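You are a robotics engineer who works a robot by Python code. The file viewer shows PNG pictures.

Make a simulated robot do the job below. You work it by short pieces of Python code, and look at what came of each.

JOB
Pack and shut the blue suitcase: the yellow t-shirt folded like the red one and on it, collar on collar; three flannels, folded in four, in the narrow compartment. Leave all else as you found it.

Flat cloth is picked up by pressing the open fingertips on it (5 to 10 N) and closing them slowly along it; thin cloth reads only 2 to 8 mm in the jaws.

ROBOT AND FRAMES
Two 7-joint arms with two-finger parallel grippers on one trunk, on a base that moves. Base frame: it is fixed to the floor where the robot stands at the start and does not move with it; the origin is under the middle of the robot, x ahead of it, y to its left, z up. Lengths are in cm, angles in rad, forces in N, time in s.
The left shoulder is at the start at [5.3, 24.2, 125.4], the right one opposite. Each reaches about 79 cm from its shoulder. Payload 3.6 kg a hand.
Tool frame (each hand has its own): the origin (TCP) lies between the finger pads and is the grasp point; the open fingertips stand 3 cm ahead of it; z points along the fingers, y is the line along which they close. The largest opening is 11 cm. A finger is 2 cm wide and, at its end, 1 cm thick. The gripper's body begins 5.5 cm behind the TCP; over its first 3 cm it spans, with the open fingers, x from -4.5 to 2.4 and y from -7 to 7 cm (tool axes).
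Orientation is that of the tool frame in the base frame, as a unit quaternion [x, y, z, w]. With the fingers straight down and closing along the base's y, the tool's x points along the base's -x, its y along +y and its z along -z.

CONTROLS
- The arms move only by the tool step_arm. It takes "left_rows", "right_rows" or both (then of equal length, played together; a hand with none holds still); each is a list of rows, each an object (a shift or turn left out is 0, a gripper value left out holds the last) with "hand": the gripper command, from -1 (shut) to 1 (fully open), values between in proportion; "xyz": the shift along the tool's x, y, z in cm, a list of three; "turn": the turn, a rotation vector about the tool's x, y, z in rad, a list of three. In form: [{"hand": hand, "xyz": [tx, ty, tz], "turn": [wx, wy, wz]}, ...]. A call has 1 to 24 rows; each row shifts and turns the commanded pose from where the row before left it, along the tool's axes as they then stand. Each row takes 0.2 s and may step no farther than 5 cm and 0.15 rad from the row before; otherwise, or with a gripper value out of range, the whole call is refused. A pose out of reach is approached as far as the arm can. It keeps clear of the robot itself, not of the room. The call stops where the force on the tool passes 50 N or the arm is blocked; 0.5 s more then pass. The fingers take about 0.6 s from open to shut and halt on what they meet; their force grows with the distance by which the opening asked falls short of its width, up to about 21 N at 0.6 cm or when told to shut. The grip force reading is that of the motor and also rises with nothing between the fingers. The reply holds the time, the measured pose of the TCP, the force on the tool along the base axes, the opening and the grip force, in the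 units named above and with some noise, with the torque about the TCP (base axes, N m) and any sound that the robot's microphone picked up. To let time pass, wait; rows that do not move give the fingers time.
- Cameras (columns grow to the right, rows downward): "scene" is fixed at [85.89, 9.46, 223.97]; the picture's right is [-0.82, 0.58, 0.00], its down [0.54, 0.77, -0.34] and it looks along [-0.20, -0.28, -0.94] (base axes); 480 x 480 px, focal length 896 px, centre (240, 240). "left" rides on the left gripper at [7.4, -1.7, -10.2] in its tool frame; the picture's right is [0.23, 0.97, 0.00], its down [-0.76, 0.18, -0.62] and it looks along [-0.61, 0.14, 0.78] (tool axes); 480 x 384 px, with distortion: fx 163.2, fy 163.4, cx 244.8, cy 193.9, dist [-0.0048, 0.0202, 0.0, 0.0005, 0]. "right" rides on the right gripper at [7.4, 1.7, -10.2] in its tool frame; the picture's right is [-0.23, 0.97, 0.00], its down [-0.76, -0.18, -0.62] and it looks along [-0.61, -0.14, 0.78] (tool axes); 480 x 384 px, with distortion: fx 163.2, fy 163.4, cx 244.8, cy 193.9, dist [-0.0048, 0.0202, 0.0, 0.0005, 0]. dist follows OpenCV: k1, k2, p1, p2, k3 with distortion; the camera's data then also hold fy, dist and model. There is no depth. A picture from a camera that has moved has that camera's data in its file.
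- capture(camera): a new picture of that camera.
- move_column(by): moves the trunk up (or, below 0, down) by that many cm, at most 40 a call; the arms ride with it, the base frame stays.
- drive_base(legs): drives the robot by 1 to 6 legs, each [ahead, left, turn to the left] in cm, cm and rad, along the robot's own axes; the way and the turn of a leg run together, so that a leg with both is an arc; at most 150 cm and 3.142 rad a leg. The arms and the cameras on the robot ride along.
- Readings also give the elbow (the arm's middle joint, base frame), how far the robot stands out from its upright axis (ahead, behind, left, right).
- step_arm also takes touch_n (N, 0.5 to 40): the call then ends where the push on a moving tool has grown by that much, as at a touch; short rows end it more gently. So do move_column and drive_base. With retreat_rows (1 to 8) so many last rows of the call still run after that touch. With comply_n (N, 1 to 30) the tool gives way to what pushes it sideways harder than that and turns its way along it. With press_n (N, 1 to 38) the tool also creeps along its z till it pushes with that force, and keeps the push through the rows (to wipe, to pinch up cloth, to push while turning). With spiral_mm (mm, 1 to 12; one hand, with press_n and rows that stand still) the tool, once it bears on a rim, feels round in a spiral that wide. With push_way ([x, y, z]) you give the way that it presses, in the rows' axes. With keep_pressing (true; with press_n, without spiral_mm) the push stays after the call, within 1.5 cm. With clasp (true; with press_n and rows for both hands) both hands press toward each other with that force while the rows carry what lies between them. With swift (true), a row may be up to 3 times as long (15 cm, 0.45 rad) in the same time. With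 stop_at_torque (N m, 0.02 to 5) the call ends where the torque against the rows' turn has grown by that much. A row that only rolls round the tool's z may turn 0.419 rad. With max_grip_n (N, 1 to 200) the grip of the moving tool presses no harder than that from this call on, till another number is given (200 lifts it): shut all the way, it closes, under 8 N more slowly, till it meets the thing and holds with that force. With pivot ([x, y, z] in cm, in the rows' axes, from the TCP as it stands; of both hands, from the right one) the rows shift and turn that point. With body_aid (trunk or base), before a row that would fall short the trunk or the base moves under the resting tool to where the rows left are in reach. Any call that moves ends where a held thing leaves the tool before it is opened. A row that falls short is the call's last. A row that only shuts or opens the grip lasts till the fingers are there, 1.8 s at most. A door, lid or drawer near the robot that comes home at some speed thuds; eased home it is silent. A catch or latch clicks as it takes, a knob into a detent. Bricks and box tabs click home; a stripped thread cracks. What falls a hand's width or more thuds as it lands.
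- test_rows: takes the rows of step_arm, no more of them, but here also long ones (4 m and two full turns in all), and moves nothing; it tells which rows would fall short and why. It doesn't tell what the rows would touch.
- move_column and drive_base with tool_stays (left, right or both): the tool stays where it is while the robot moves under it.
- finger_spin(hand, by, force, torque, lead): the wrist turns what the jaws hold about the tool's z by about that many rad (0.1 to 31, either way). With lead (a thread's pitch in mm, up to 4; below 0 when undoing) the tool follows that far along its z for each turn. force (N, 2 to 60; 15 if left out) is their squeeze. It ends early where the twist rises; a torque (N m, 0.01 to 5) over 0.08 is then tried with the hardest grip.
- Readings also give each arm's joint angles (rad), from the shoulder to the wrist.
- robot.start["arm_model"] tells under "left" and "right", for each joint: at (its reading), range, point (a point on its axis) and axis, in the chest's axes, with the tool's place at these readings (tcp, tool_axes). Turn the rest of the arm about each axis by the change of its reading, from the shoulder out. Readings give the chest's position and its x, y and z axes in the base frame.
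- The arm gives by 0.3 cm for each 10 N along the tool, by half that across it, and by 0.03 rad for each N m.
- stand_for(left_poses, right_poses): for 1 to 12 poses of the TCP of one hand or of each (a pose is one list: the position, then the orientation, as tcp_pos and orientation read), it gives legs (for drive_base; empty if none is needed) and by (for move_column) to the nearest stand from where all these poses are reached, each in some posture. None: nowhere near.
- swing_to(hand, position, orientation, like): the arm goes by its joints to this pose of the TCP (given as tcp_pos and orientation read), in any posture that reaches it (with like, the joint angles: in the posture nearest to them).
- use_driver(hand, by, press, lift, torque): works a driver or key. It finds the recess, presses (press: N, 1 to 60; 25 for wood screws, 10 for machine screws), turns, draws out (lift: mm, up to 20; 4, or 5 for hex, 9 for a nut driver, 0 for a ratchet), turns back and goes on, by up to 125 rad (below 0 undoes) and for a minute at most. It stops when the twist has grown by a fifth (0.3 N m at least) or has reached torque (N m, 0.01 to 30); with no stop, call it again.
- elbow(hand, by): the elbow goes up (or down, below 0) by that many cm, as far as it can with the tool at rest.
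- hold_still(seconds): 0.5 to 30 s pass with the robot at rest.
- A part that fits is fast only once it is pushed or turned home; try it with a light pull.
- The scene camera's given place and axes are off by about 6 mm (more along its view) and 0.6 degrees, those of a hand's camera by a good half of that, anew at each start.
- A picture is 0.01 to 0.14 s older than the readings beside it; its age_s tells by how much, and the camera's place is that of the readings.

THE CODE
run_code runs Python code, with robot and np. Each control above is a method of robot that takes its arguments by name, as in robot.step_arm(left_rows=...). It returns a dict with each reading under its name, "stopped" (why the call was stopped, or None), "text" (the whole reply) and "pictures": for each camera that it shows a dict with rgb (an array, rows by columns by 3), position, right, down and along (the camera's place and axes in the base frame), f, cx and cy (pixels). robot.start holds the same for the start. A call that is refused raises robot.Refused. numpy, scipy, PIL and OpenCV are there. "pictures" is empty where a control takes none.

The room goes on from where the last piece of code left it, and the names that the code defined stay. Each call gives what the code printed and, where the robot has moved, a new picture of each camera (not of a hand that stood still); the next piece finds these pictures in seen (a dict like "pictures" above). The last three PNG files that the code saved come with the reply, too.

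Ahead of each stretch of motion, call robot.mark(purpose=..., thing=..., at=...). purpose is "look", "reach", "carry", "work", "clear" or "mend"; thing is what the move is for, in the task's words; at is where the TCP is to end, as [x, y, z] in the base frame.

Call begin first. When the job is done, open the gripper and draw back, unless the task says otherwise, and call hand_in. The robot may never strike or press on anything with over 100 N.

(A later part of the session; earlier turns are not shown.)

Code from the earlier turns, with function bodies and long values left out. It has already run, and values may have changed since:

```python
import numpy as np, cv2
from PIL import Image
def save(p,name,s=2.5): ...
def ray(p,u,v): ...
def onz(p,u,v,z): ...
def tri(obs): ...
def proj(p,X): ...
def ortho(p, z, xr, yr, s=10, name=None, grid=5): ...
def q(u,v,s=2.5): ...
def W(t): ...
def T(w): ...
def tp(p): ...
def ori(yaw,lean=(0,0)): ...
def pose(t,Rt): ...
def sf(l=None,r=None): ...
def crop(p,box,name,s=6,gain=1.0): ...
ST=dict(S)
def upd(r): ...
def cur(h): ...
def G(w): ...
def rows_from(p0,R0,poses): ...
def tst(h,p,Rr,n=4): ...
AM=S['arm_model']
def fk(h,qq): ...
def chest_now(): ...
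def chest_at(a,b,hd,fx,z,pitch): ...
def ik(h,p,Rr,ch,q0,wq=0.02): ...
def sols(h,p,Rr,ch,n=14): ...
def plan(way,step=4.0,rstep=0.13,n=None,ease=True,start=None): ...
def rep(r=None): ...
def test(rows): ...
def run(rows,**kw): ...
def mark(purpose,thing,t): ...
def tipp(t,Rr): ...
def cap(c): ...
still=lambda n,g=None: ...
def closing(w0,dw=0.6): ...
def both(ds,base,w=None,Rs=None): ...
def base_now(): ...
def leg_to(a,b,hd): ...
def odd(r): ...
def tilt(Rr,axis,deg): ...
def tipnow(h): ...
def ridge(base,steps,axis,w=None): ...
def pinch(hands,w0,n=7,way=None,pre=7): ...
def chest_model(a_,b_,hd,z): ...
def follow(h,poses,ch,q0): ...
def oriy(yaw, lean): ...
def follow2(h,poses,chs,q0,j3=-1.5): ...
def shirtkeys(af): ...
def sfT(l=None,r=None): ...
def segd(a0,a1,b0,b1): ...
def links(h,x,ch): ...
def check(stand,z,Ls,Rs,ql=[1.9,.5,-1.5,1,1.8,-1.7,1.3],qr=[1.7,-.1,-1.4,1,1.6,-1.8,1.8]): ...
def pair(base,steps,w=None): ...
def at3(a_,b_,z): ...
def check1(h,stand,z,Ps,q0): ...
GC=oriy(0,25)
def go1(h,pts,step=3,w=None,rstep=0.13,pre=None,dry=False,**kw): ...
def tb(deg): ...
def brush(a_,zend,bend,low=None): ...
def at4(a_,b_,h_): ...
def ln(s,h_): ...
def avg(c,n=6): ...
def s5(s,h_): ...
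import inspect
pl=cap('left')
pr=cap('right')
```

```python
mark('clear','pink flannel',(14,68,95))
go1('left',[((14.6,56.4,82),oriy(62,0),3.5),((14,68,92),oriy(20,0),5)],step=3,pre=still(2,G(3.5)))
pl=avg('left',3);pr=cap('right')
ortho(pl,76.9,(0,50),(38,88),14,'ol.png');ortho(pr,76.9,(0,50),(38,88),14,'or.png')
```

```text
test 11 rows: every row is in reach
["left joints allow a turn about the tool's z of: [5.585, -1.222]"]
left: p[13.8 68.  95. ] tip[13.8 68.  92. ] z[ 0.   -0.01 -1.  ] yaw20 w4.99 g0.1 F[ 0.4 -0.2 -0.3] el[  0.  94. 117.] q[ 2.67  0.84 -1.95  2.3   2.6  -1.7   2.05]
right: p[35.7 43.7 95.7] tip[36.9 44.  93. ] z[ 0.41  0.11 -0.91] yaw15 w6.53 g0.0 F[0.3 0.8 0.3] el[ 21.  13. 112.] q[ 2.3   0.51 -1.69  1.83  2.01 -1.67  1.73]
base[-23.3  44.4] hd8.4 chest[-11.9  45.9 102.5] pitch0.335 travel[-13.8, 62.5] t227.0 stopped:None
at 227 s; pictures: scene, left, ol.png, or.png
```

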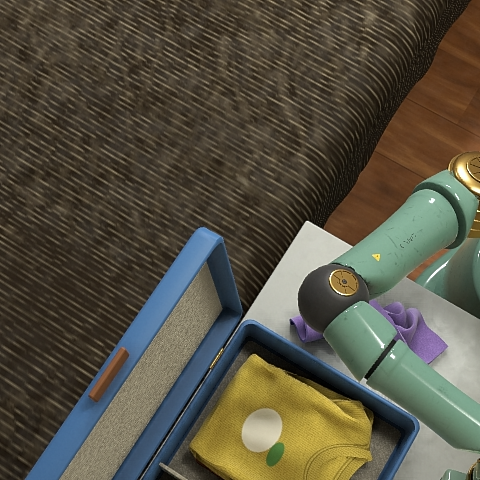

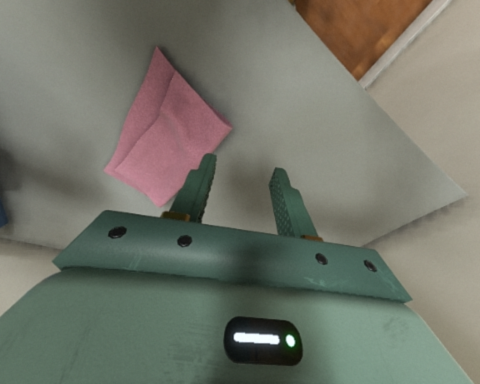

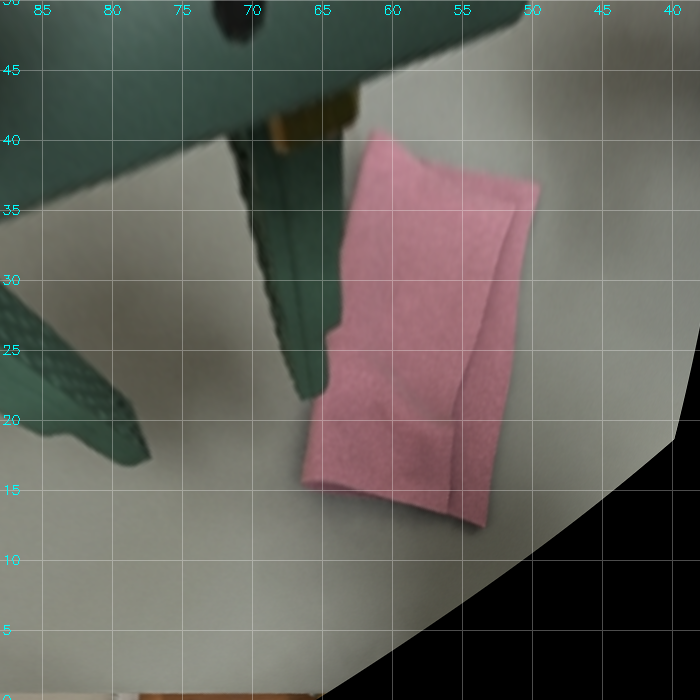

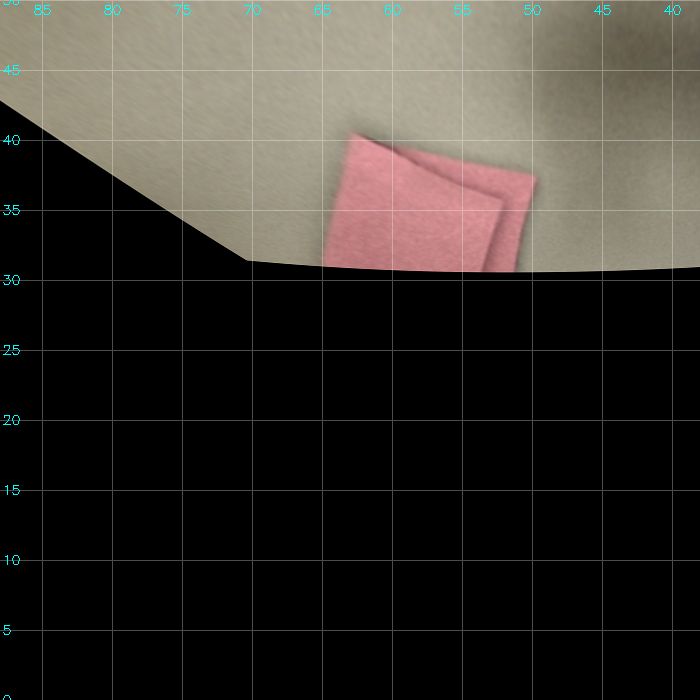

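```python
GPK=oriy(80,25)
mark('reach','pink flannel',(27,58,79.6))
go1('right',[((30,53,89),oriy(60,25)),((27.0,57.6,82.5),GPK)],step=3.5,w=6.5)
pl=avg('left',2);pr=avg('right',3)
ortho(pl,76.9,(0,50),(38,88),14,'ol.png');ortho(pr,76.9,(0,50),(38,88),14,'or.png')
```

```text
test 11 rows: every row is in reach
["right joints allow a turn about the tool's z of: [3.316, -3.84]"]
left: p[13.8 68.  95. ] tip[13.8 68.  92. ] z[ 0. -0. -1.] yaw21 w4.99 g0.0 F[ 0.1 -0.  -0.3] el[  0.  94. 117.] q[ 2.67  0.84 -1.95  2.3   2.6  -1.7   2.05]
right: p[26.7 56.3 85.2] tip[26.9 57.5 82.5] z[ 0.07  0.42 -0.91] yaw80 w6.53 g0.1 F[ 0.4  0.1 -0.4] el[ 24.  20. 101.] q[ 1.86  0.32 -1.49  1.83  1.85 -1.45  0.68]
base[-23.3  44.4] hd8.4 chest[-11.9  45.9 102.5] pitch0.335 travel[-13.8, 62.5] t230.5 stopped:None
at 230 s; pictures: scene, right, ol.png, or.png
```

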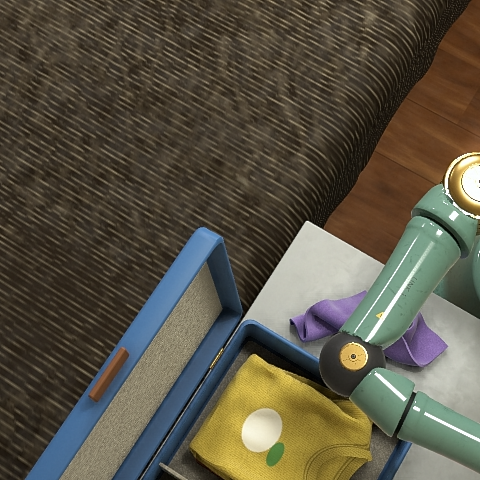

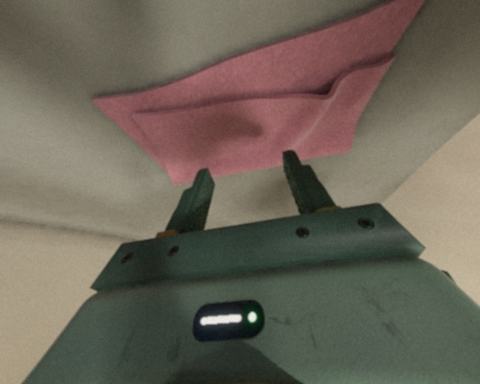

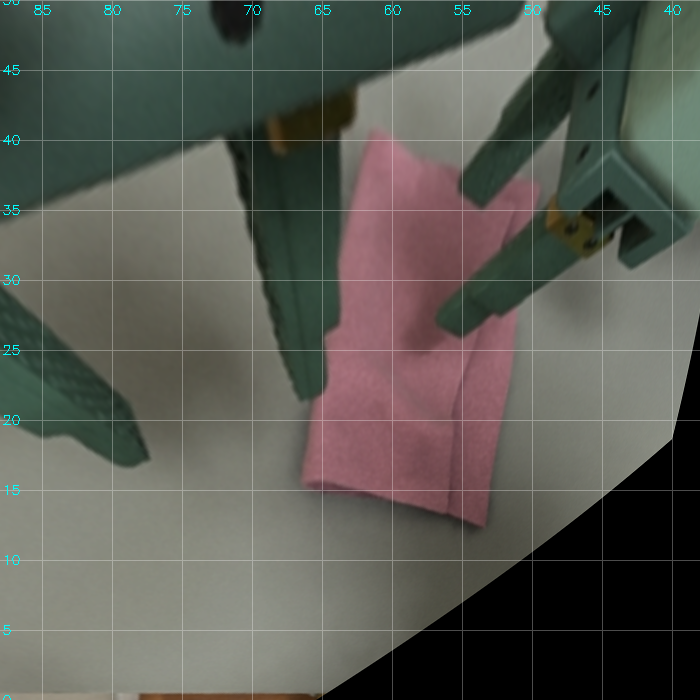

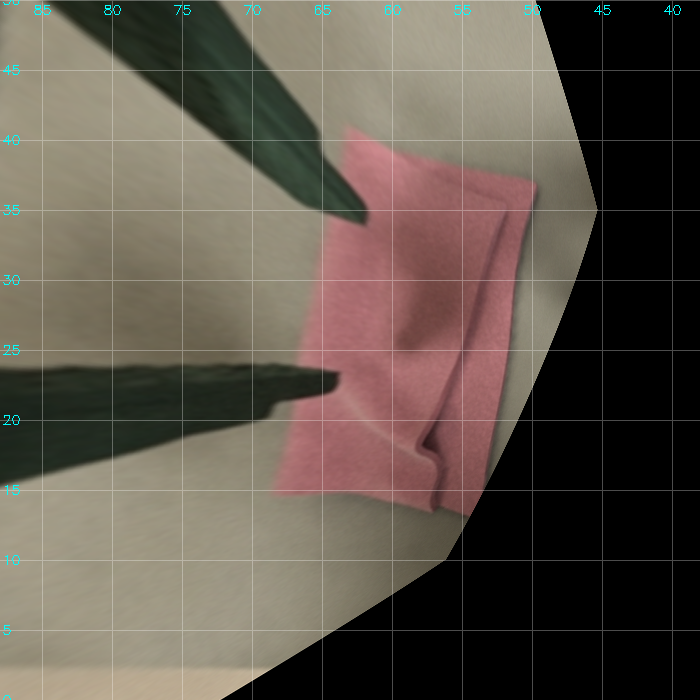

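```python
go1('right',[((27.0,59.2,77.9),GPK)],step=2.0,w=6.5)
mark('work','pink flannel',(27,58,79.6))
s25,c25=np.sin(np.radians(25)),np.cos(np.radians(25))
r=run({'right_rows':still(8)+closing(6.5)},press_n=7.5,push_way=[s25,0,c25])
pl=avg('left',2)
ortho(pl,76.9,(0,50),(38,88),14,'ol.png')
```

```text
test 3 rows: every row is in reach
["right joints allow a turn about the tool's z of: [2.443, -3.665]"]
left: p[13.8 68.  95. ] tip[13.8 68.  92. ] z[ 0. -0. -1.] yaw21 w4.99 g0.1 F[ 0.3 -0.1 -0.3] el[  0.  94. 117.] q[ 2.67  0.84 -1.95  2.3   2.6  -1.7   2.05]
right: p[26.8 57.9 80.6] tip[27.  59.2 77.9] z[ 0.07  0.41 -0.91] yaw80 w6.53 g0.1 F[ 0.6  0.3 -0.3] el[24. 21. 98.] q[ 1.76  0.27 -1.53  1.76  1.72 -1.39  0.65]
base[-23.3  44.4] hd8.4 chest[-11.9  45.9 102.5] pitch0.335 travel[-13.8, 62.5] t231.4 stopped:None
["right joints allow a turn about the tool's z of: [2.443, -3.665]"]
left: p[13.7 68.  95. ] tip[13.7 68.  92. ] z[ 0. -0. -1.] yaw21 w4.99 g0.1 F[ 0.5 -0.1 -0.6] el[  0.  94. 117.] q[ 2.67  0.84 -1.95  2.3   2.6  -1.7   2.05]
right: p[26.8 58.  79.7] tip[27.  59.2 77. ] z[ 0.07  0.42 -0.9 ] yaw80 w1.01 g20.9 F[-0.7 -0.7  7.4] el[24. 21. 97.] q[ 1.74  0.27 -1.54  1.76  1.69 -1.37  0.65]
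base[-23.3  44.4] hd8.4 chest[-12.   45.8 102.5] pitch0.334 travel[-13.8, 62.5] t237.3 stopped:None
at 237 s; pictures: scene, right, ol.png
```

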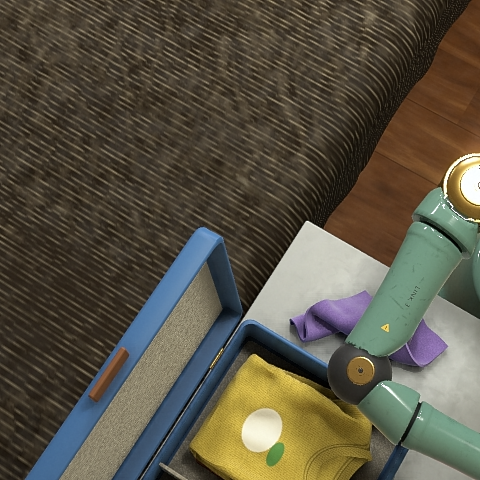

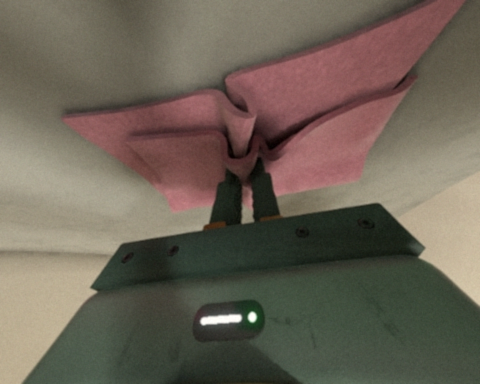

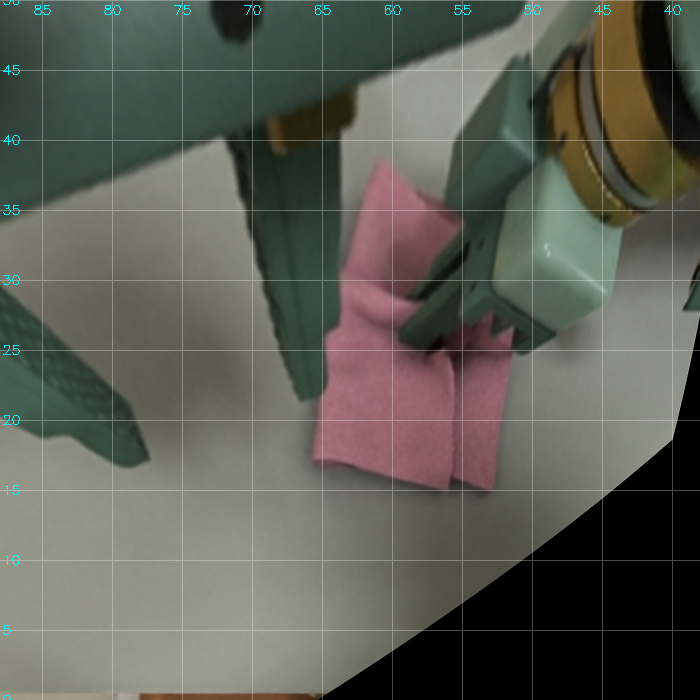

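```python
mark('carry','pink flannel',(49,47,94))
go1('right',[((27.2,59.2,84),GPK),((29,58,91),oriy(72,25)),((49,47,91.5),GC)],step=2.5,w=0)
pl=avg('left',2);pr=avg('right',2)
Image.fromarray(pl['rgb']).resize((960,768),Image.LANCZOS).save('l.png');Image.fromarray(pr['rgb']).resize((960,768),Image.LANCZOS).save('r.png')
```

```text
test 18 rows: every row is in reach
["right joints allow a turn about the tool's z of: [1.745, -4.712]"]
left: p[13.8 68.  95. ] tip[13.8 68.  92. ] z[ 0. -0. -1.] yaw21 w4.99 g0.0 F[ 0.4  0.  -0.5] el[  0.  94. 117.] q[ 2.67  0.84 -1.95  2.3   2.6  -1.7   2.05]
right: p[47.8 47.1 93.9] tip[49.  47.1 91.2] z[ 0.42 -0.   -0.91] yaw1 w0.94 g18.0 F[0.3 1.1 0. ] el[ 24.  23. 110.] q[ 2.18  0.2  -1.74  1.16  1.97 -1.66  1.6 ]
base[-23.3  44.4] hd8.4 chest[-11.9  45.9 102.5] pitch0.335 travel[-13.8, 62.5] t241.3 stopped:None
at 242 s; pictures: scene, right, l.png, r.png
```

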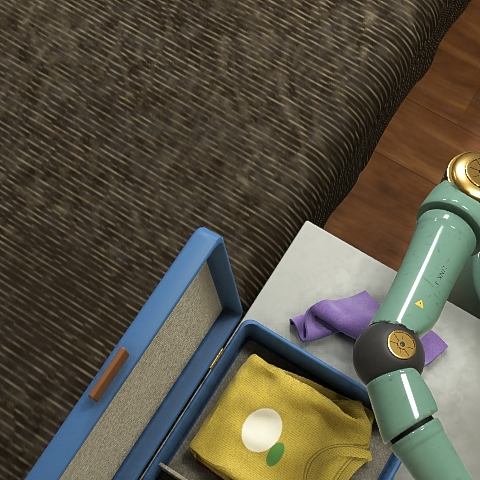

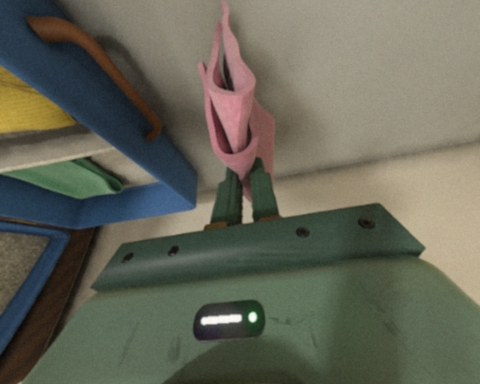

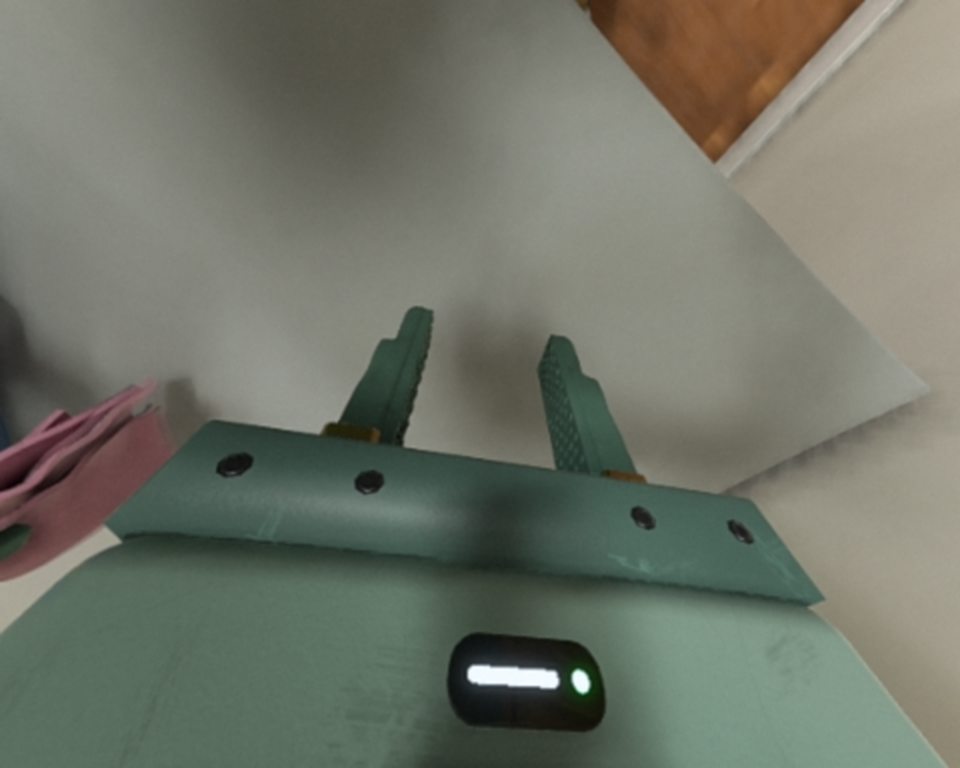

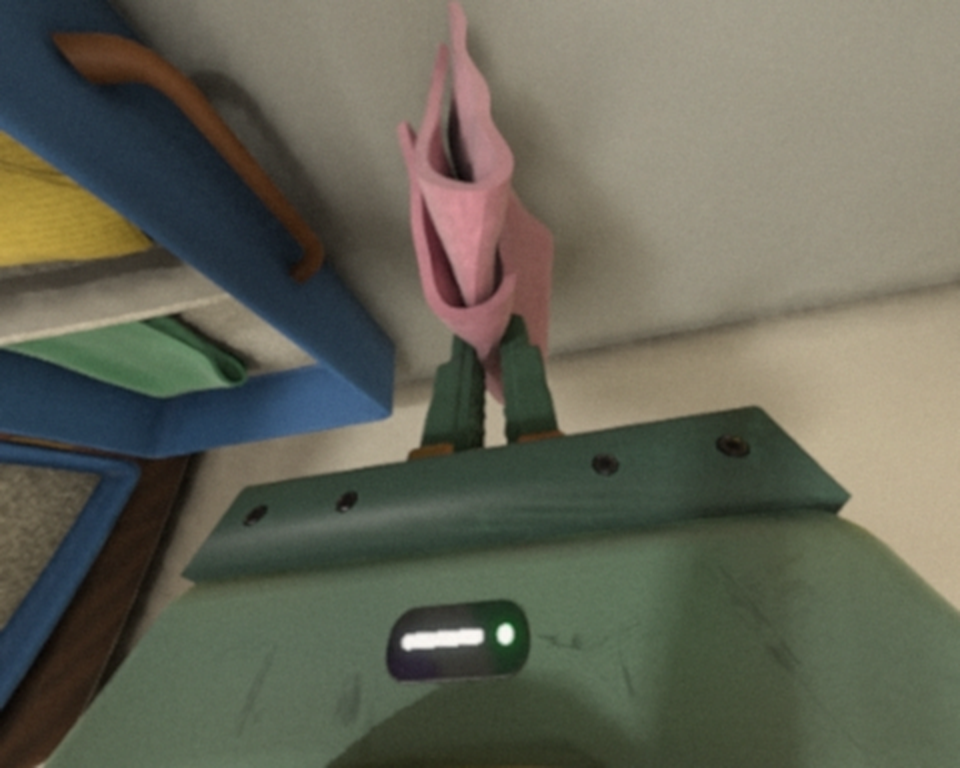

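```python
def onb(p,u,v,b):
    o,d=ray(p,u,v); return (o+d*(b-o[1])/d[1]).round(1)
for uv in [(158,382),(166,408),(178,450),(66,410),(0,578)]:
    print(uv,onb(pl,uv[0]/2,uv[1]/2,46.3))
for uv in [(455,3),(443,45),(403,125),(553,235),(497,398)]:
    o,d=ray(pr,uv[0]/2,uv[1]/2);print(uv,[(o+d*(z-o[2])/d[2]).round(1) for z in (79,81,83,90)])
print(brush(58.7,79.9,20.5))
```

```text
(158, 382) [44.7 46.3 77.3]
(166, 408) [50.6 46.3 76. ]
(178, 450) [63.7 46.3 73. ]
(66, 410) [40.2 46.3 85.7]
(0, 578) [57.1 46.3 91.5]
(455, 3) [array([42. , 48.2, 79. ]), array([41.5, 48.3, 81. ]), array([41. , 48.3, 83. ]), array([39.2, 48.6, 90. ])]
(443, 45) [array([43. , 47.3, 79. ]), array([42.4, 47.4, 81. ]), array([41.8, 47.6, 83. ]), array([39.7, 48.1, 90. ])]
(403, 125) [array([45.3, 44.2, 79. ]), array([44.5, 44.7, 81. ]), array([43.7, 45.1, 83. ]), array([40.8, 46.7, 90. ])]
(553, 235) [array([54.5, 52. , 79. ]), array([52.8, 51.7, 81. ]), array([51.1, 51.4, 83. ]), array([45.2, 50.4, 90. ])]
(497, 398) [array([81.4, 42.6, 79. ]), array([77.2, 43.2, 81. ]), array([72.9, 43.8, 83. ]), array([57.9, 45.9, 90. ])]
[((58.7, 40.5, 91.2), Rotation.from_matrix(array([[-0.90630779,  0.        ,  0.42261826],
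                            [ 0.        ,  1.        ,  0.        ],
                            [-0.42261826,  0.        , -0.90630779]]))), ((58.7, 33, 90.7), Rotation.from_matrix(array([[-9.06307787e-01,  1.73472348e-18,  4.22618262e-01],
                            [-2.21181309e-02,  9.98629535e-01, -4.74324847e-02],
                            [-4.22039078e-01, -5.23359562e-02, -9.05065724e-01]]))), ((58.7, 28, 89), Rotation.from_matrix(array([[-9.06307787e-01,  6.93889390e-18,  4.22618262e-01],
                            [-6.61120617e-02,  9.87688341e-01, -1.41777774e-01],
                            [-4.17415130e-01, -1.56434465e-01, -8.95149634e-01]]))), ((58.7, 24.3, 85.60000000000001), Rotation.from_matrix(array([[-9.06307787e-01, -6.93889390e-18,  4.22618262e-01],
                            [-1.02240611e-01,  9.70295726e-01, -2.19255698e-01],
                            [-4.10064693e-01, -2.41921896e-01, -8.79386572e-01]]))), ((58.7, 20.5, 79.9), Rotation.from_matrix(array([[-9.06307787e-01,  6.93889390e-18,  4.22618262e-01],
                            [-1.16489380e-01,  9.61261696e-01, -2.49812282e-01],
                            [-4.06246747e-01, -2.75637356e-01, -8.71198960e-01]])))]
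at 242 s; pictures: none, as the robot has not moved
```

```python
mark('carry','pink flannel',(57.3,20.8,82.7))
go1('right',brush(58.4,80.1,20.0),w=0,step=1.8)
pr=avg('right',2)
Image.fromarray(pr['rgb']).resize((960,768),Image.LANCZOS).save('r.png')
ortho(pr,78.5,(40,72),(-2,40),20,'or.png')
```

```text
test 23 rows: every row is in reach
["right joints allow a turn about the tool's z of: [1.92, -4.014]"]
left: p[13.8 68.1 95. ] tip[13.8 68.  92. ] z[ 0. -0. -1.] yaw21 w4.99 g0.1 F[ 0.1 -0.2 -0.3] el[  0.  94. 117.] q[ 2.67  0.84 -1.95  2.3   2.6  -1.7   2.05]
right: p[57.1 20.7 82.6] tip[58.3 20.  80. ] z[ 0.42 -0.25 -0.87] yaw7 w0.94 g18.6 F[0.8 0.9 0.6] el[ 23.  13. 103.] q[ 1.96  0.54 -1.81  0.97  1.67 -1.44  1.03]
base[-23.3  44.4] hd8.4 chest[-12.   45.9 102.5] pitch0.334 travel[-13.8, 62.5] t247.8 stopped:None
at 248 s; pictures: scene, right, r.png, or.png
```

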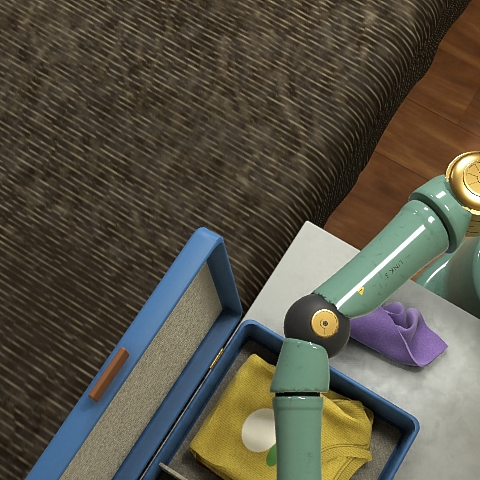

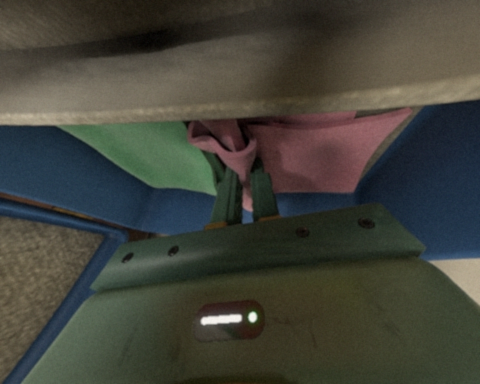

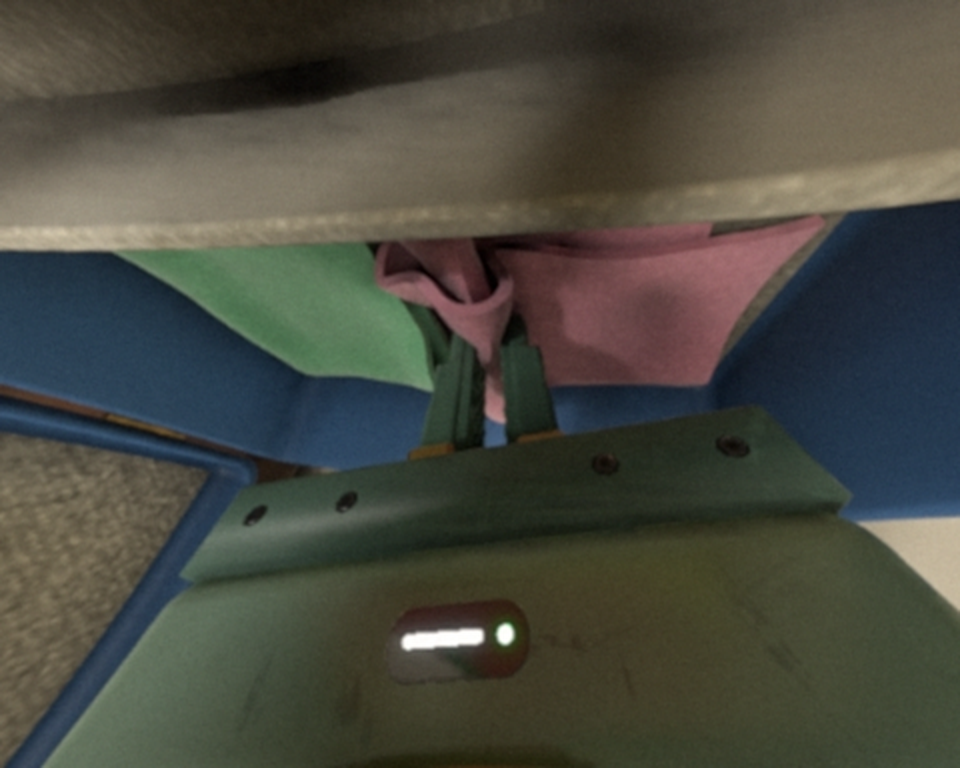

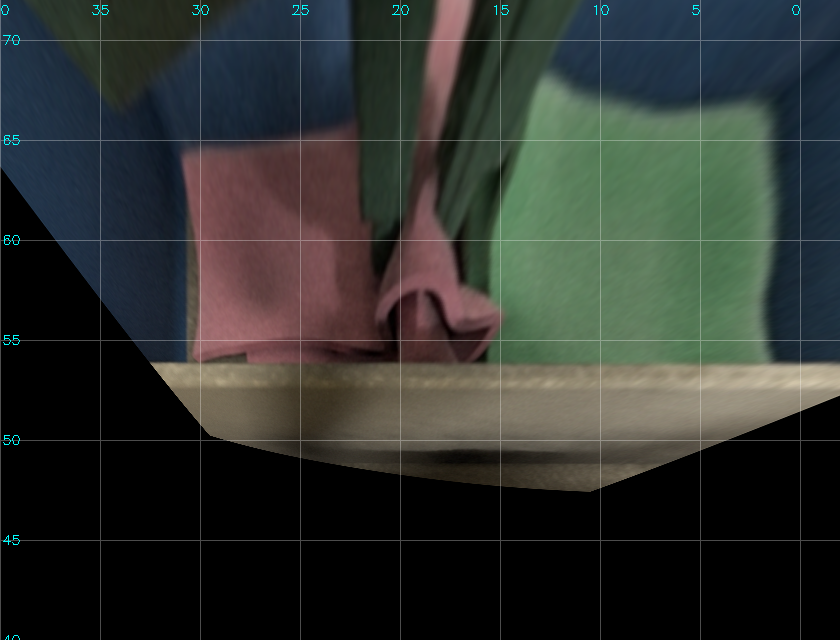

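```python
mark('clear','pink flannel',(55,24,98))
go1('right',[((57.6,20.2,85),tb(12)),((55.5,24,95),oriy(0,14))],w=4,step=2.5,pre=still(2,G(4)))
pr=avg('right',3)
Image.fromarray(pr['rgb']).resize((960,768),Image.LANCZOS).save('r.png')
ortho(pr,78.3,(40,72),(-2,40),20,'or.png')
```

```text
test 10 rows: every row is in reach
["right joints allow a turn about the tool's z of: [2.094, -4.014]"]
left: p[13.8 68.1 95. ] tip[13.8 68.  92. ] z[ 0. -0. -1.] yaw21 w4.99 g0.2 F[ 0.3 -0.  -0.6] el[  0.  94. 117.] q[ 2.67  0.84 -1.95  2.3   2.6  -1.7   2.05]
right: p[54.7 24.1 97.9] tip[55.4 24.1 95. ] z[ 0.24 -0.   -0.97] yaw-0 w4.03 g0.0 F[ 0.7  0.6 -0.3] el[ 23.  16. 110.] q[ 2.17  0.42 -1.61  0.65  2.2  -1.93  0.99]
base[-23.3  44.4] hd8.4 chest[-11.9  45.9 102.5] pitch0.334 travel[-13.8, 62.5] t251.6 stopped:None
at 252 s; pictures: scene, right, r.png, or.png
```

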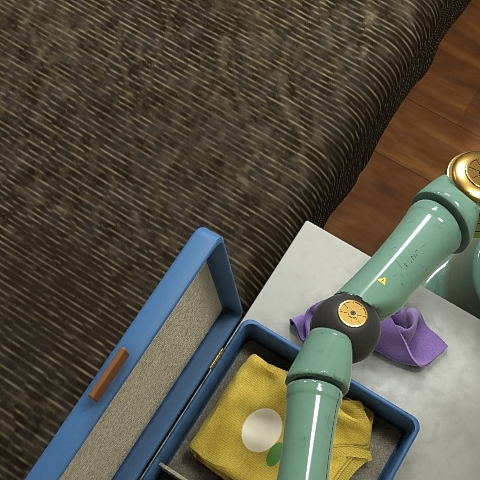

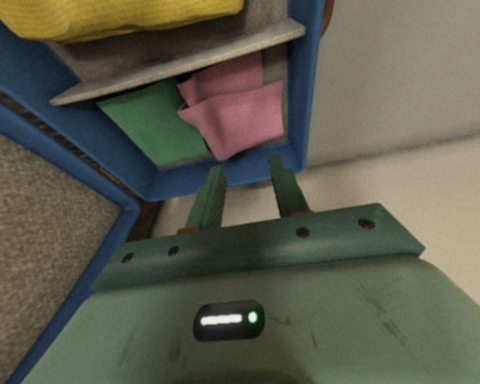

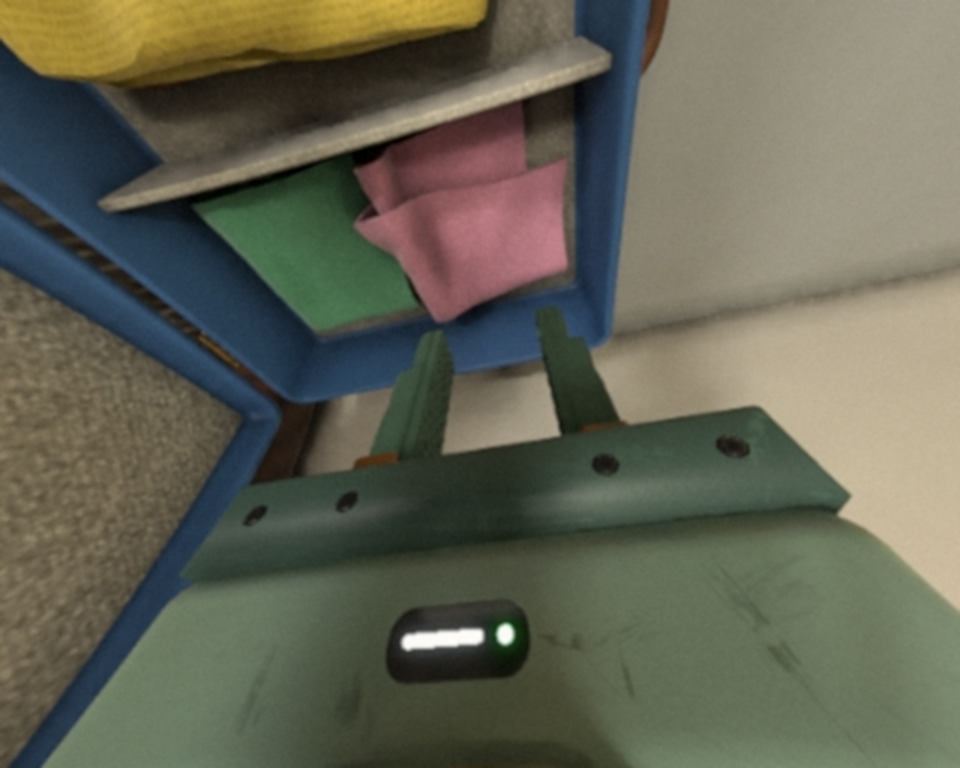

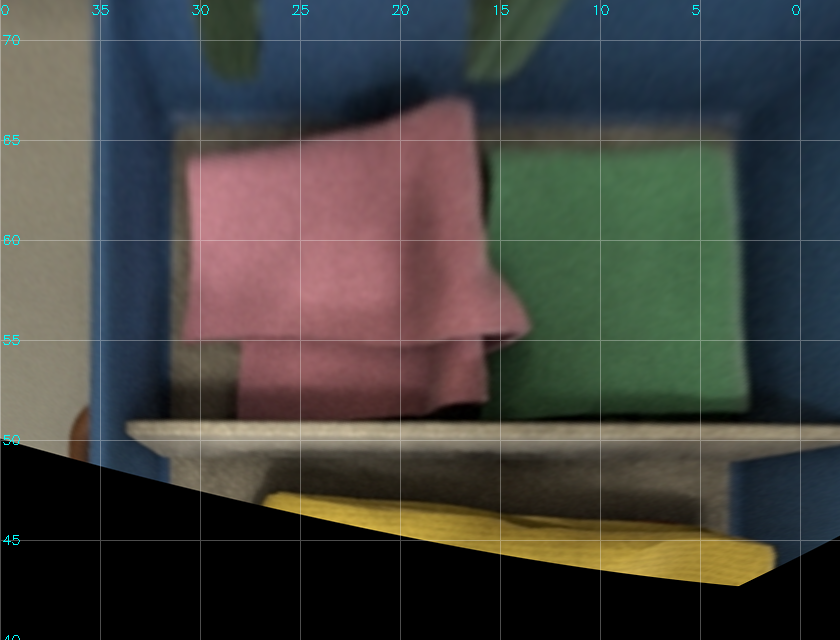

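```python
pr=avg('right',8);PINK1=pr
Image.fromarray(pr['rgb'][30:190,150:320]).resize((1020,960),Image.BICUBIC).save('r.png')
ps=avg('scene',6)
ortho(ps,77,(-2,28),(0,40),24,'os.png')
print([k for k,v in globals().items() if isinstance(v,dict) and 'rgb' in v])
```

```text
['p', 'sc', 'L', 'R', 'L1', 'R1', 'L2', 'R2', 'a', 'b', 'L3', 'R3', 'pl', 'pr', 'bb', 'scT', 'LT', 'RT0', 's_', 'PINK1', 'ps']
at 252 s; pictures: r.png, os.png
```

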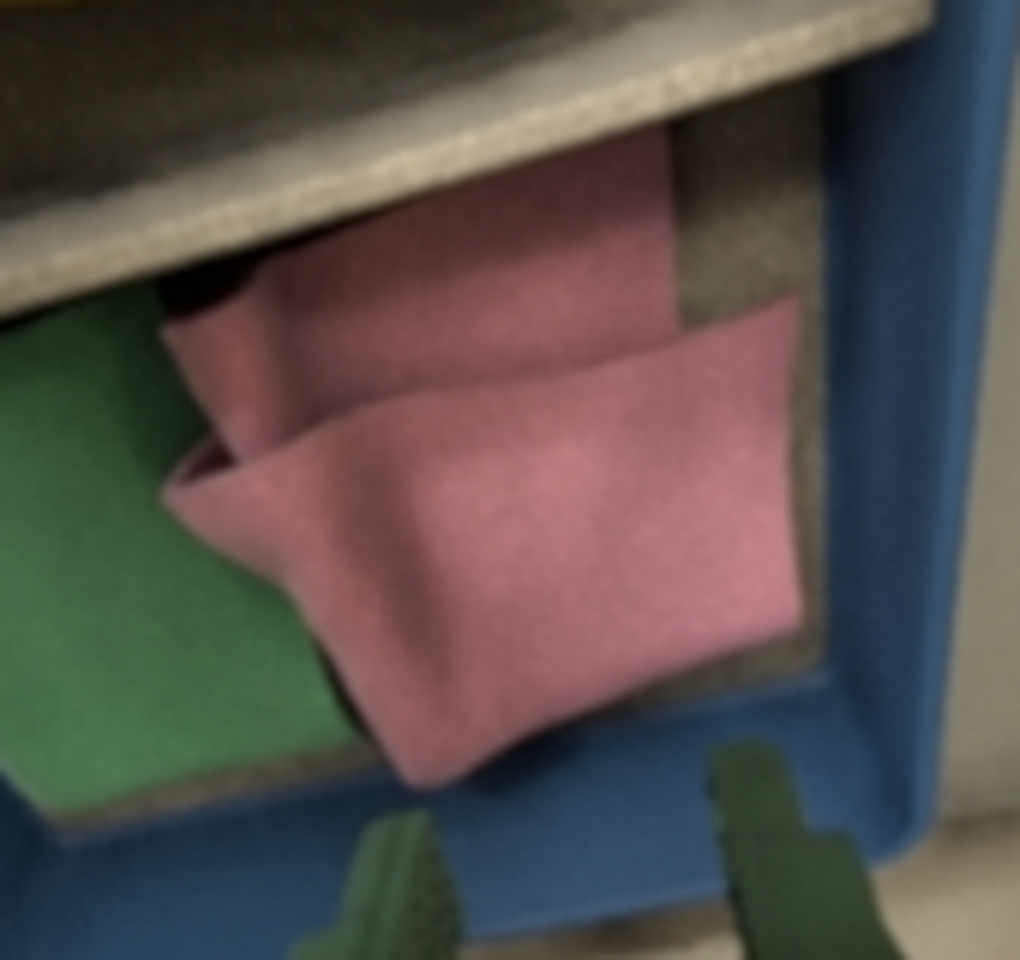

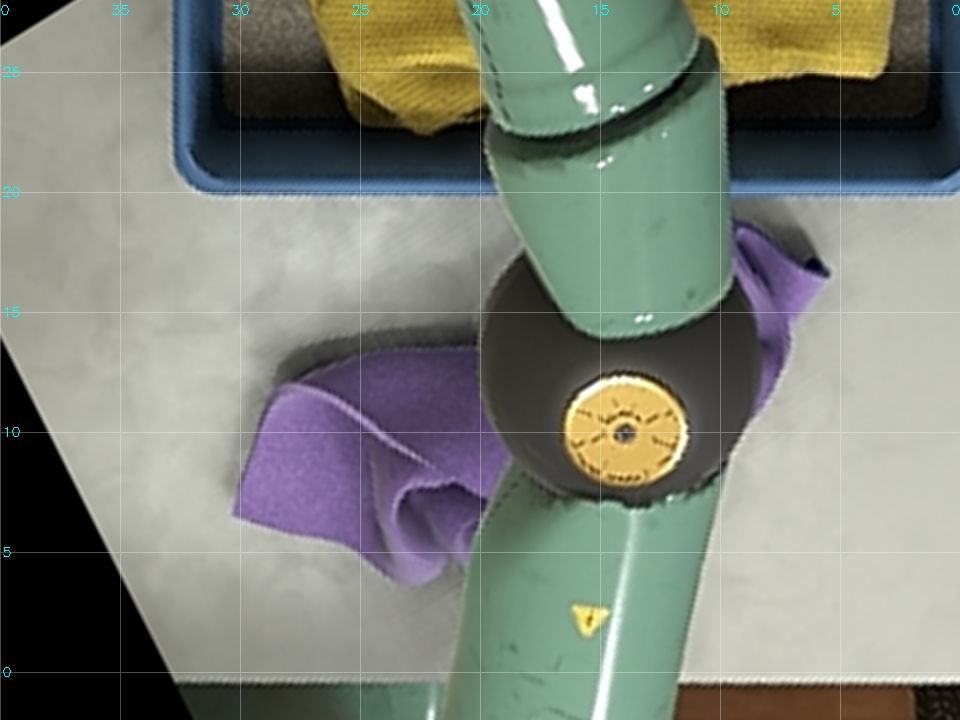

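```python
for nm,tip,Rr in [('a',(59.5,29.3,77.4),oriy(90,8)),('a2',(59,29.3,77.4),oriy(75,12)),('c1',(56.5,27.5,77.9),oriy(0,10)),('c1b',(56.5,27.5,77.9),oriy(0,5)),('d',(57,28,77.6),oriy(45,15))]:
    print(nm);go1('right',[(tuple(np.array(tip)+[0,-1,8]),Rr),(tip,Rr)],dry=True)
print(ST['text'] if 'text' in ST else ST.keys())
```

```text
a
test 18 rows: right hand would fall short: row 4, 5, 6, 7, 8, 9, 10, 11, 12, 13, 14, 18 (row 4: the arm is stretched; short by 0.7 cm and 0.105 rad; no clear posture reaches the last pose from here; it does with the base 20.0 cm ahead and 0.0 to the left; with body_aid the robot looks for a place from which the rows are in reach)
a2
test 15 rows: right hand would fall short: row 4, 5, 6, 7, 8, 9, 10, 11 (row 4: the arm is stretched; short by 0.6 cm and 0.087 rad; the last pose is in reach with the trunk moved by -10.0 cm; with body_aid the robot looks for a place from which the rows are in reach)
c1
test 7 rows: every row is in reach
c1b
test 7 rows: right hand would fall short: row 3, 4 (row 3: the arm is stretched; short by 2.2 cm and 0.035 rad; the last pose is in reach with the trunk moved by -5.0 cm; with body_aid the robot looks for a place from which the rows are in reach)
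d
test 11 rows: every row is in reach
time: 251.6
left_tcp_pos: [29.56, 38.79, 94.96]
left_orientation: [-0.369, 0.929, -0.002, 0.001]
left_wrist_force: [0.3, 0.1, -0.6]
left_wrist_torque: [0.0, 0.04, 0.0]
left_gripper_width: 4.99
left_grasp_force: 0.2
left_joint angles: [2.67, 0.838, -1.951, 2.299, 2.602, -1.696, 2.054]
left_elbow: [7.31, 57.21, 117.0]
right_tcp_pos: [84.31, 14.16, 97.91]
right_orientation: [-0.196, 0.973, 0.023, 0.117]
right_wrist_force: [0.4, 0.8, -0.3]
right_wrist_torque: [-0.11, 0.07, -0.01]
right_gripper_width: 4.03
right_grasp_force: 0.0
right_joint angles: [2.168, 0.417, -1.607, 0.648, 2.196, -1.927, 0.993]
right_elbow: [58.18, -5.2, 109.5]
right joints allow a turn about the tool's z of: [2.094, -4.014]
trunk travel left (down, up): [-13.8, 62.5]
robot x, y, heading: [4.46, 2.61, 0.544]
stands out: [78.0, 29.0, 53.0, 41.0]
chest position: [14.41, 8.37, 102.52]
chest axes: [[0.8098, 0.4864, -0.3281], [-0.5149, 0.8572, -0.0001], [0.2812, 0.1691, 0.9446]]
at 252 s; pictures: scene
```

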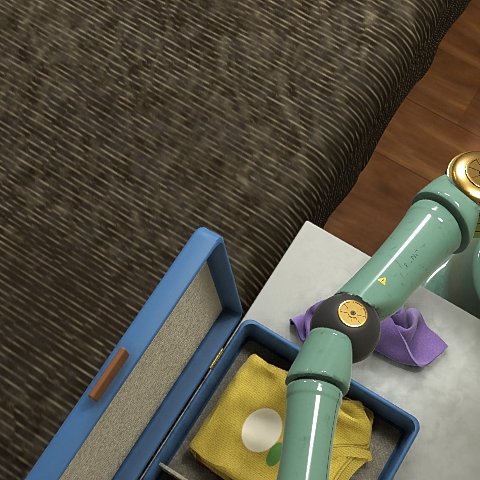

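```python
print(np.array(AM['right']['range']).round(2).T);print(np.array(AM['left']['range']).round(2).T)
GE=tilt(oriy(90,15),[0,1,0],-6);print(GE.apply([0,0,1]).round(2),GE.apply([0,1,0]).round(2))
stand=(-23.3,44.4,8.4)
qr=ST['right_joint angles'];ql=ST['left_joint angles']
for z in (102.5,97,94):
    check1('right',stand,z,[((55,27,90),tilt(oriy(45,15),[0,1,0],-6)),((57,28.5,85),tilt(oriy(90,15),[0,1,0],-12)),((58,29.3,77.4),GE),((55,29.3,90),tilt(oriy(90,15),[0,1,0],-15)),((50,36,103),tilt(oriy(80,15),[0,1,0],-35)),((40,45,103),oriy(45,40))],qr)
    check1('left',stand,z,[((14,68,92),oriy(20,0)),((30,70,92),oriy(0,15))],ql)
```

```text
[[-1.15 -0.4  -2.57  0.03 -2.86 -2.86 -3.  ]
 [ 2.97  2.57  2.57  2.51  2.86  2.86  3.  ]]
[[-1.15 -0.4  -2.57  0.03 -2.86 -2.86 -3.  ]
 [ 2.97  2.57  2.57  2.51  2.86  2.86  3.  ]]
[ 0.1   0.26 -0.96] [-0.99  0.   -0.1 ]
right (-23.3, 44.4, 8.4) 102.5
   [55 27 90] [ 2.03  0.59 -1.5   0.94  2.11 -1.69  0.22] 0.0 [ 23.  12. 106.]
   [57. 28. 85.] [ 1.95  0.4  -1.5   0.55  2.21 -1.66 -0.82] 0.0 [ 24.  17. 104.]
   [58. 29. 77.] [ 1.84  0.22 -1.49  0.19  2.22 -1.59 -1.02] 1.6 [ 25.  23. 100.]
   [55. 29. 90.] [ 2.03  0.54 -1.5   0.88  2.19 -1.67 -0.62] 0.0 [ 23.  13. 106.]
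   [ 50  36 103] [ 2.24  0.68 -1.5   1.5   1.88 -1.53 -0.02] 0.0 [ 20.   9. 111.]
   [ 40  45 103] [ 2.29  0.67 -1.5   1.76  2.   -1.42  0.94] 0.0 [ 20.   9. 112.]
left (-23.3, 44.4, 8.4) 102.5
   [14 68 92] [ 2.26  0.86 -1.5   2.29  2.67 -2.06  2.35] 0.0 [  4.  95. 110.]
   [30 70 92] [ 2.14  0.75 -1.5   1.9   2.22 -1.94  1.64] 0.0 [  7.  93. 108.]
right (-23.3, 44.4, 8.4) 97
   [55 27 90] [ 2.22  0.64 -1.5   1.05  2.2  -1.82  0.35] 0.0 [ 24.  10. 103.]
   [57. 28. 85.] [ 2.12  0.53 -1.5   0.8   2.26 -1.76 -0.62] 0.0 [ 26.  14. 100.]
   [58. 29. 77.] [ 2.01  0.33 -1.5   0.4   2.29 -1.77 -0.82] 0.0 [27. 20. 97.]
   [55. 29. 90.] [ 2.21  0.6  -1.5   1.    2.27 -1.79 -0.49] 0.0 [ 24.  12. 103.]
   [ 50  36 103] [ 2.45  0.68 -1.5   1.49  2.02 -1.64  0.02] 0.0 [ 21.   9. 108.]
   [ 40  45 103] [ 2.52  0.66 -1.5   1.74  2.16 -1.51  0.97] 0.0 [ 21.   9. 110.]
left (-23.3, 44.4, 8.4) 97
   [14 68 92] [ 2.7   0.85 -1.67  2.26  2.86 -1.98  2.25] 0.0 [  3.  95. 111.]
   [30 70 92] [ 2.38  0.76 -1.5   1.91  2.42 -2.04  1.71] 0.0 [  8.  93. 106.]
right (-23.3, 44.4, 8.4) 94
   [55 27 90] [ 2.33  0.66 -1.5   1.09  2.27 -1.89  0.41] 0.0 [ 25.  10. 101.]
   [57. 28. 85.] [ 2.23  0.57 -1.5   0.89  2.3  -1.83 -0.54] 0.0 [26. 13. 99.]
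   [58. 29. 77.] [ 2.1   0.45 -1.5   0.65  2.31 -1.81 -0.67] 0.0 [28. 17. 95.]
   [55. 29. 90.] [ 2.32  0.62 -1.5   1.04  2.33 -1.86 -0.42] 0.0 [ 25.  11. 101.]
   [ 50  36 103] [ 2.57  0.67 -1.5   1.47  2.1  -1.71  0.04] 0.0 [ 22.   9. 107.]
   [ 40  45 103] [ 2.64  0.65 -1.5   1.71  2.25 -1.56  0.98] 0.0 [ 21.  10. 109.]
left (-23.3, 44.4, 8.4) 94
   [14 68 92] [ 2.97  0.85 -1.81  2.28  2.86 -1.85  2.14] 1.9 [  1.  94. 111.]
   [30 70 92] [ 2.51  0.75 -1.5   1.91  2.53 -2.09  1.75] 0.0 [  9.  93. 105.]
at 252 s; pictures: none, as the robot has not moved
```

```python
mark('mend','pink flannel',(57.7,28.5,80.3))
r=upd(robot.move_column(by=-5.5));rep(r)
GE1=tilt(oriy(90,15),[0,1,0],-9)
way={'right':[(tipp((56.3,26,87.5),tilt(oriy(50,12),[0,1,0],-6)),tilt(oriy(50,12),[0,1,0],-6),4),(tipp((57.4,28.0,83),GE1),GE1,4)],
     'left':[(tipp((19,71,91),oriy(18,4)),oriy(18,4),5),(tipp((24,75,94),oriy(15,8)),oriy(15,8),5)]}
rows=plan(way,step=3)
if test(rows): run(rows)
pr=avg('right',4)
Image.fromarray(pr['rgb']).resize((960,768),Image.LANCZOS).save('r.png')
ortho(pr,77.8,(44,72),(10,38),28,'or.png')
```

```text
left: p[13.7 68.1 89.6] tip[13.7 68.1 86.6] z[ 0. -0. -1.] yaw20 w4.99 g0.0 F[ 0.2 -0.1 -0.5] el[  2.  94. 111.] q[ 2.79  0.86 -1.92  2.38  2.64 -1.7   2.12]
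right: p[54.7 24.  92.7] tip[55.4 24.  89.8] z[ 0.24  0.   -0.97] yaw-0 w4.03 g0.2 F[0.5 0.5 0.2] el[ 26.  13. 100.] q[ 2.1   0.52 -1.18  0.92  2.04 -2.21  1.26]
base[-23.3  44.4] hd8.4 chest[-9.3 46.3 96.8] pitch0.415 travel[-8.3, 68.0] t253.0 stopped:None
test 14 rows: every row is in reach
["left joints allow a turn about the tool's z of: [5.236, -1.222]", "right joints allow a turn about the tool's z of: [3.665, -2.443]"]
left: p[23.8 74.9 96.8] tip[24.1 75.  93.9] z[ 0.13  0.04 -0.99] yaw15 w4.99 g0.1 F[-0.2 -0.2 -0.7] el[  2.  95. 110.] q[ 2.7   0.9  -1.79  1.98  2.68 -2.06  1.86]
right: p[57.  27.2 85.6] tip[57.5 28.  82.7] z[ 0.15  0.26 -0.95] yaw93 w4.03 g0.0 F[0.9 0.4 0. ] el[27. 17. 96.] q[ 1.91  0.4  -0.86  0.66  1.87 -2.06 -0.57]
base[-23.3  44.4] hd8.4 chest[-9.3 46.2 97. ] pitch0.413 travel[-8.3, 68.0] t256.3 stopped:None
at 256 s; pictures: scene, right, left, r.png, or.png
```

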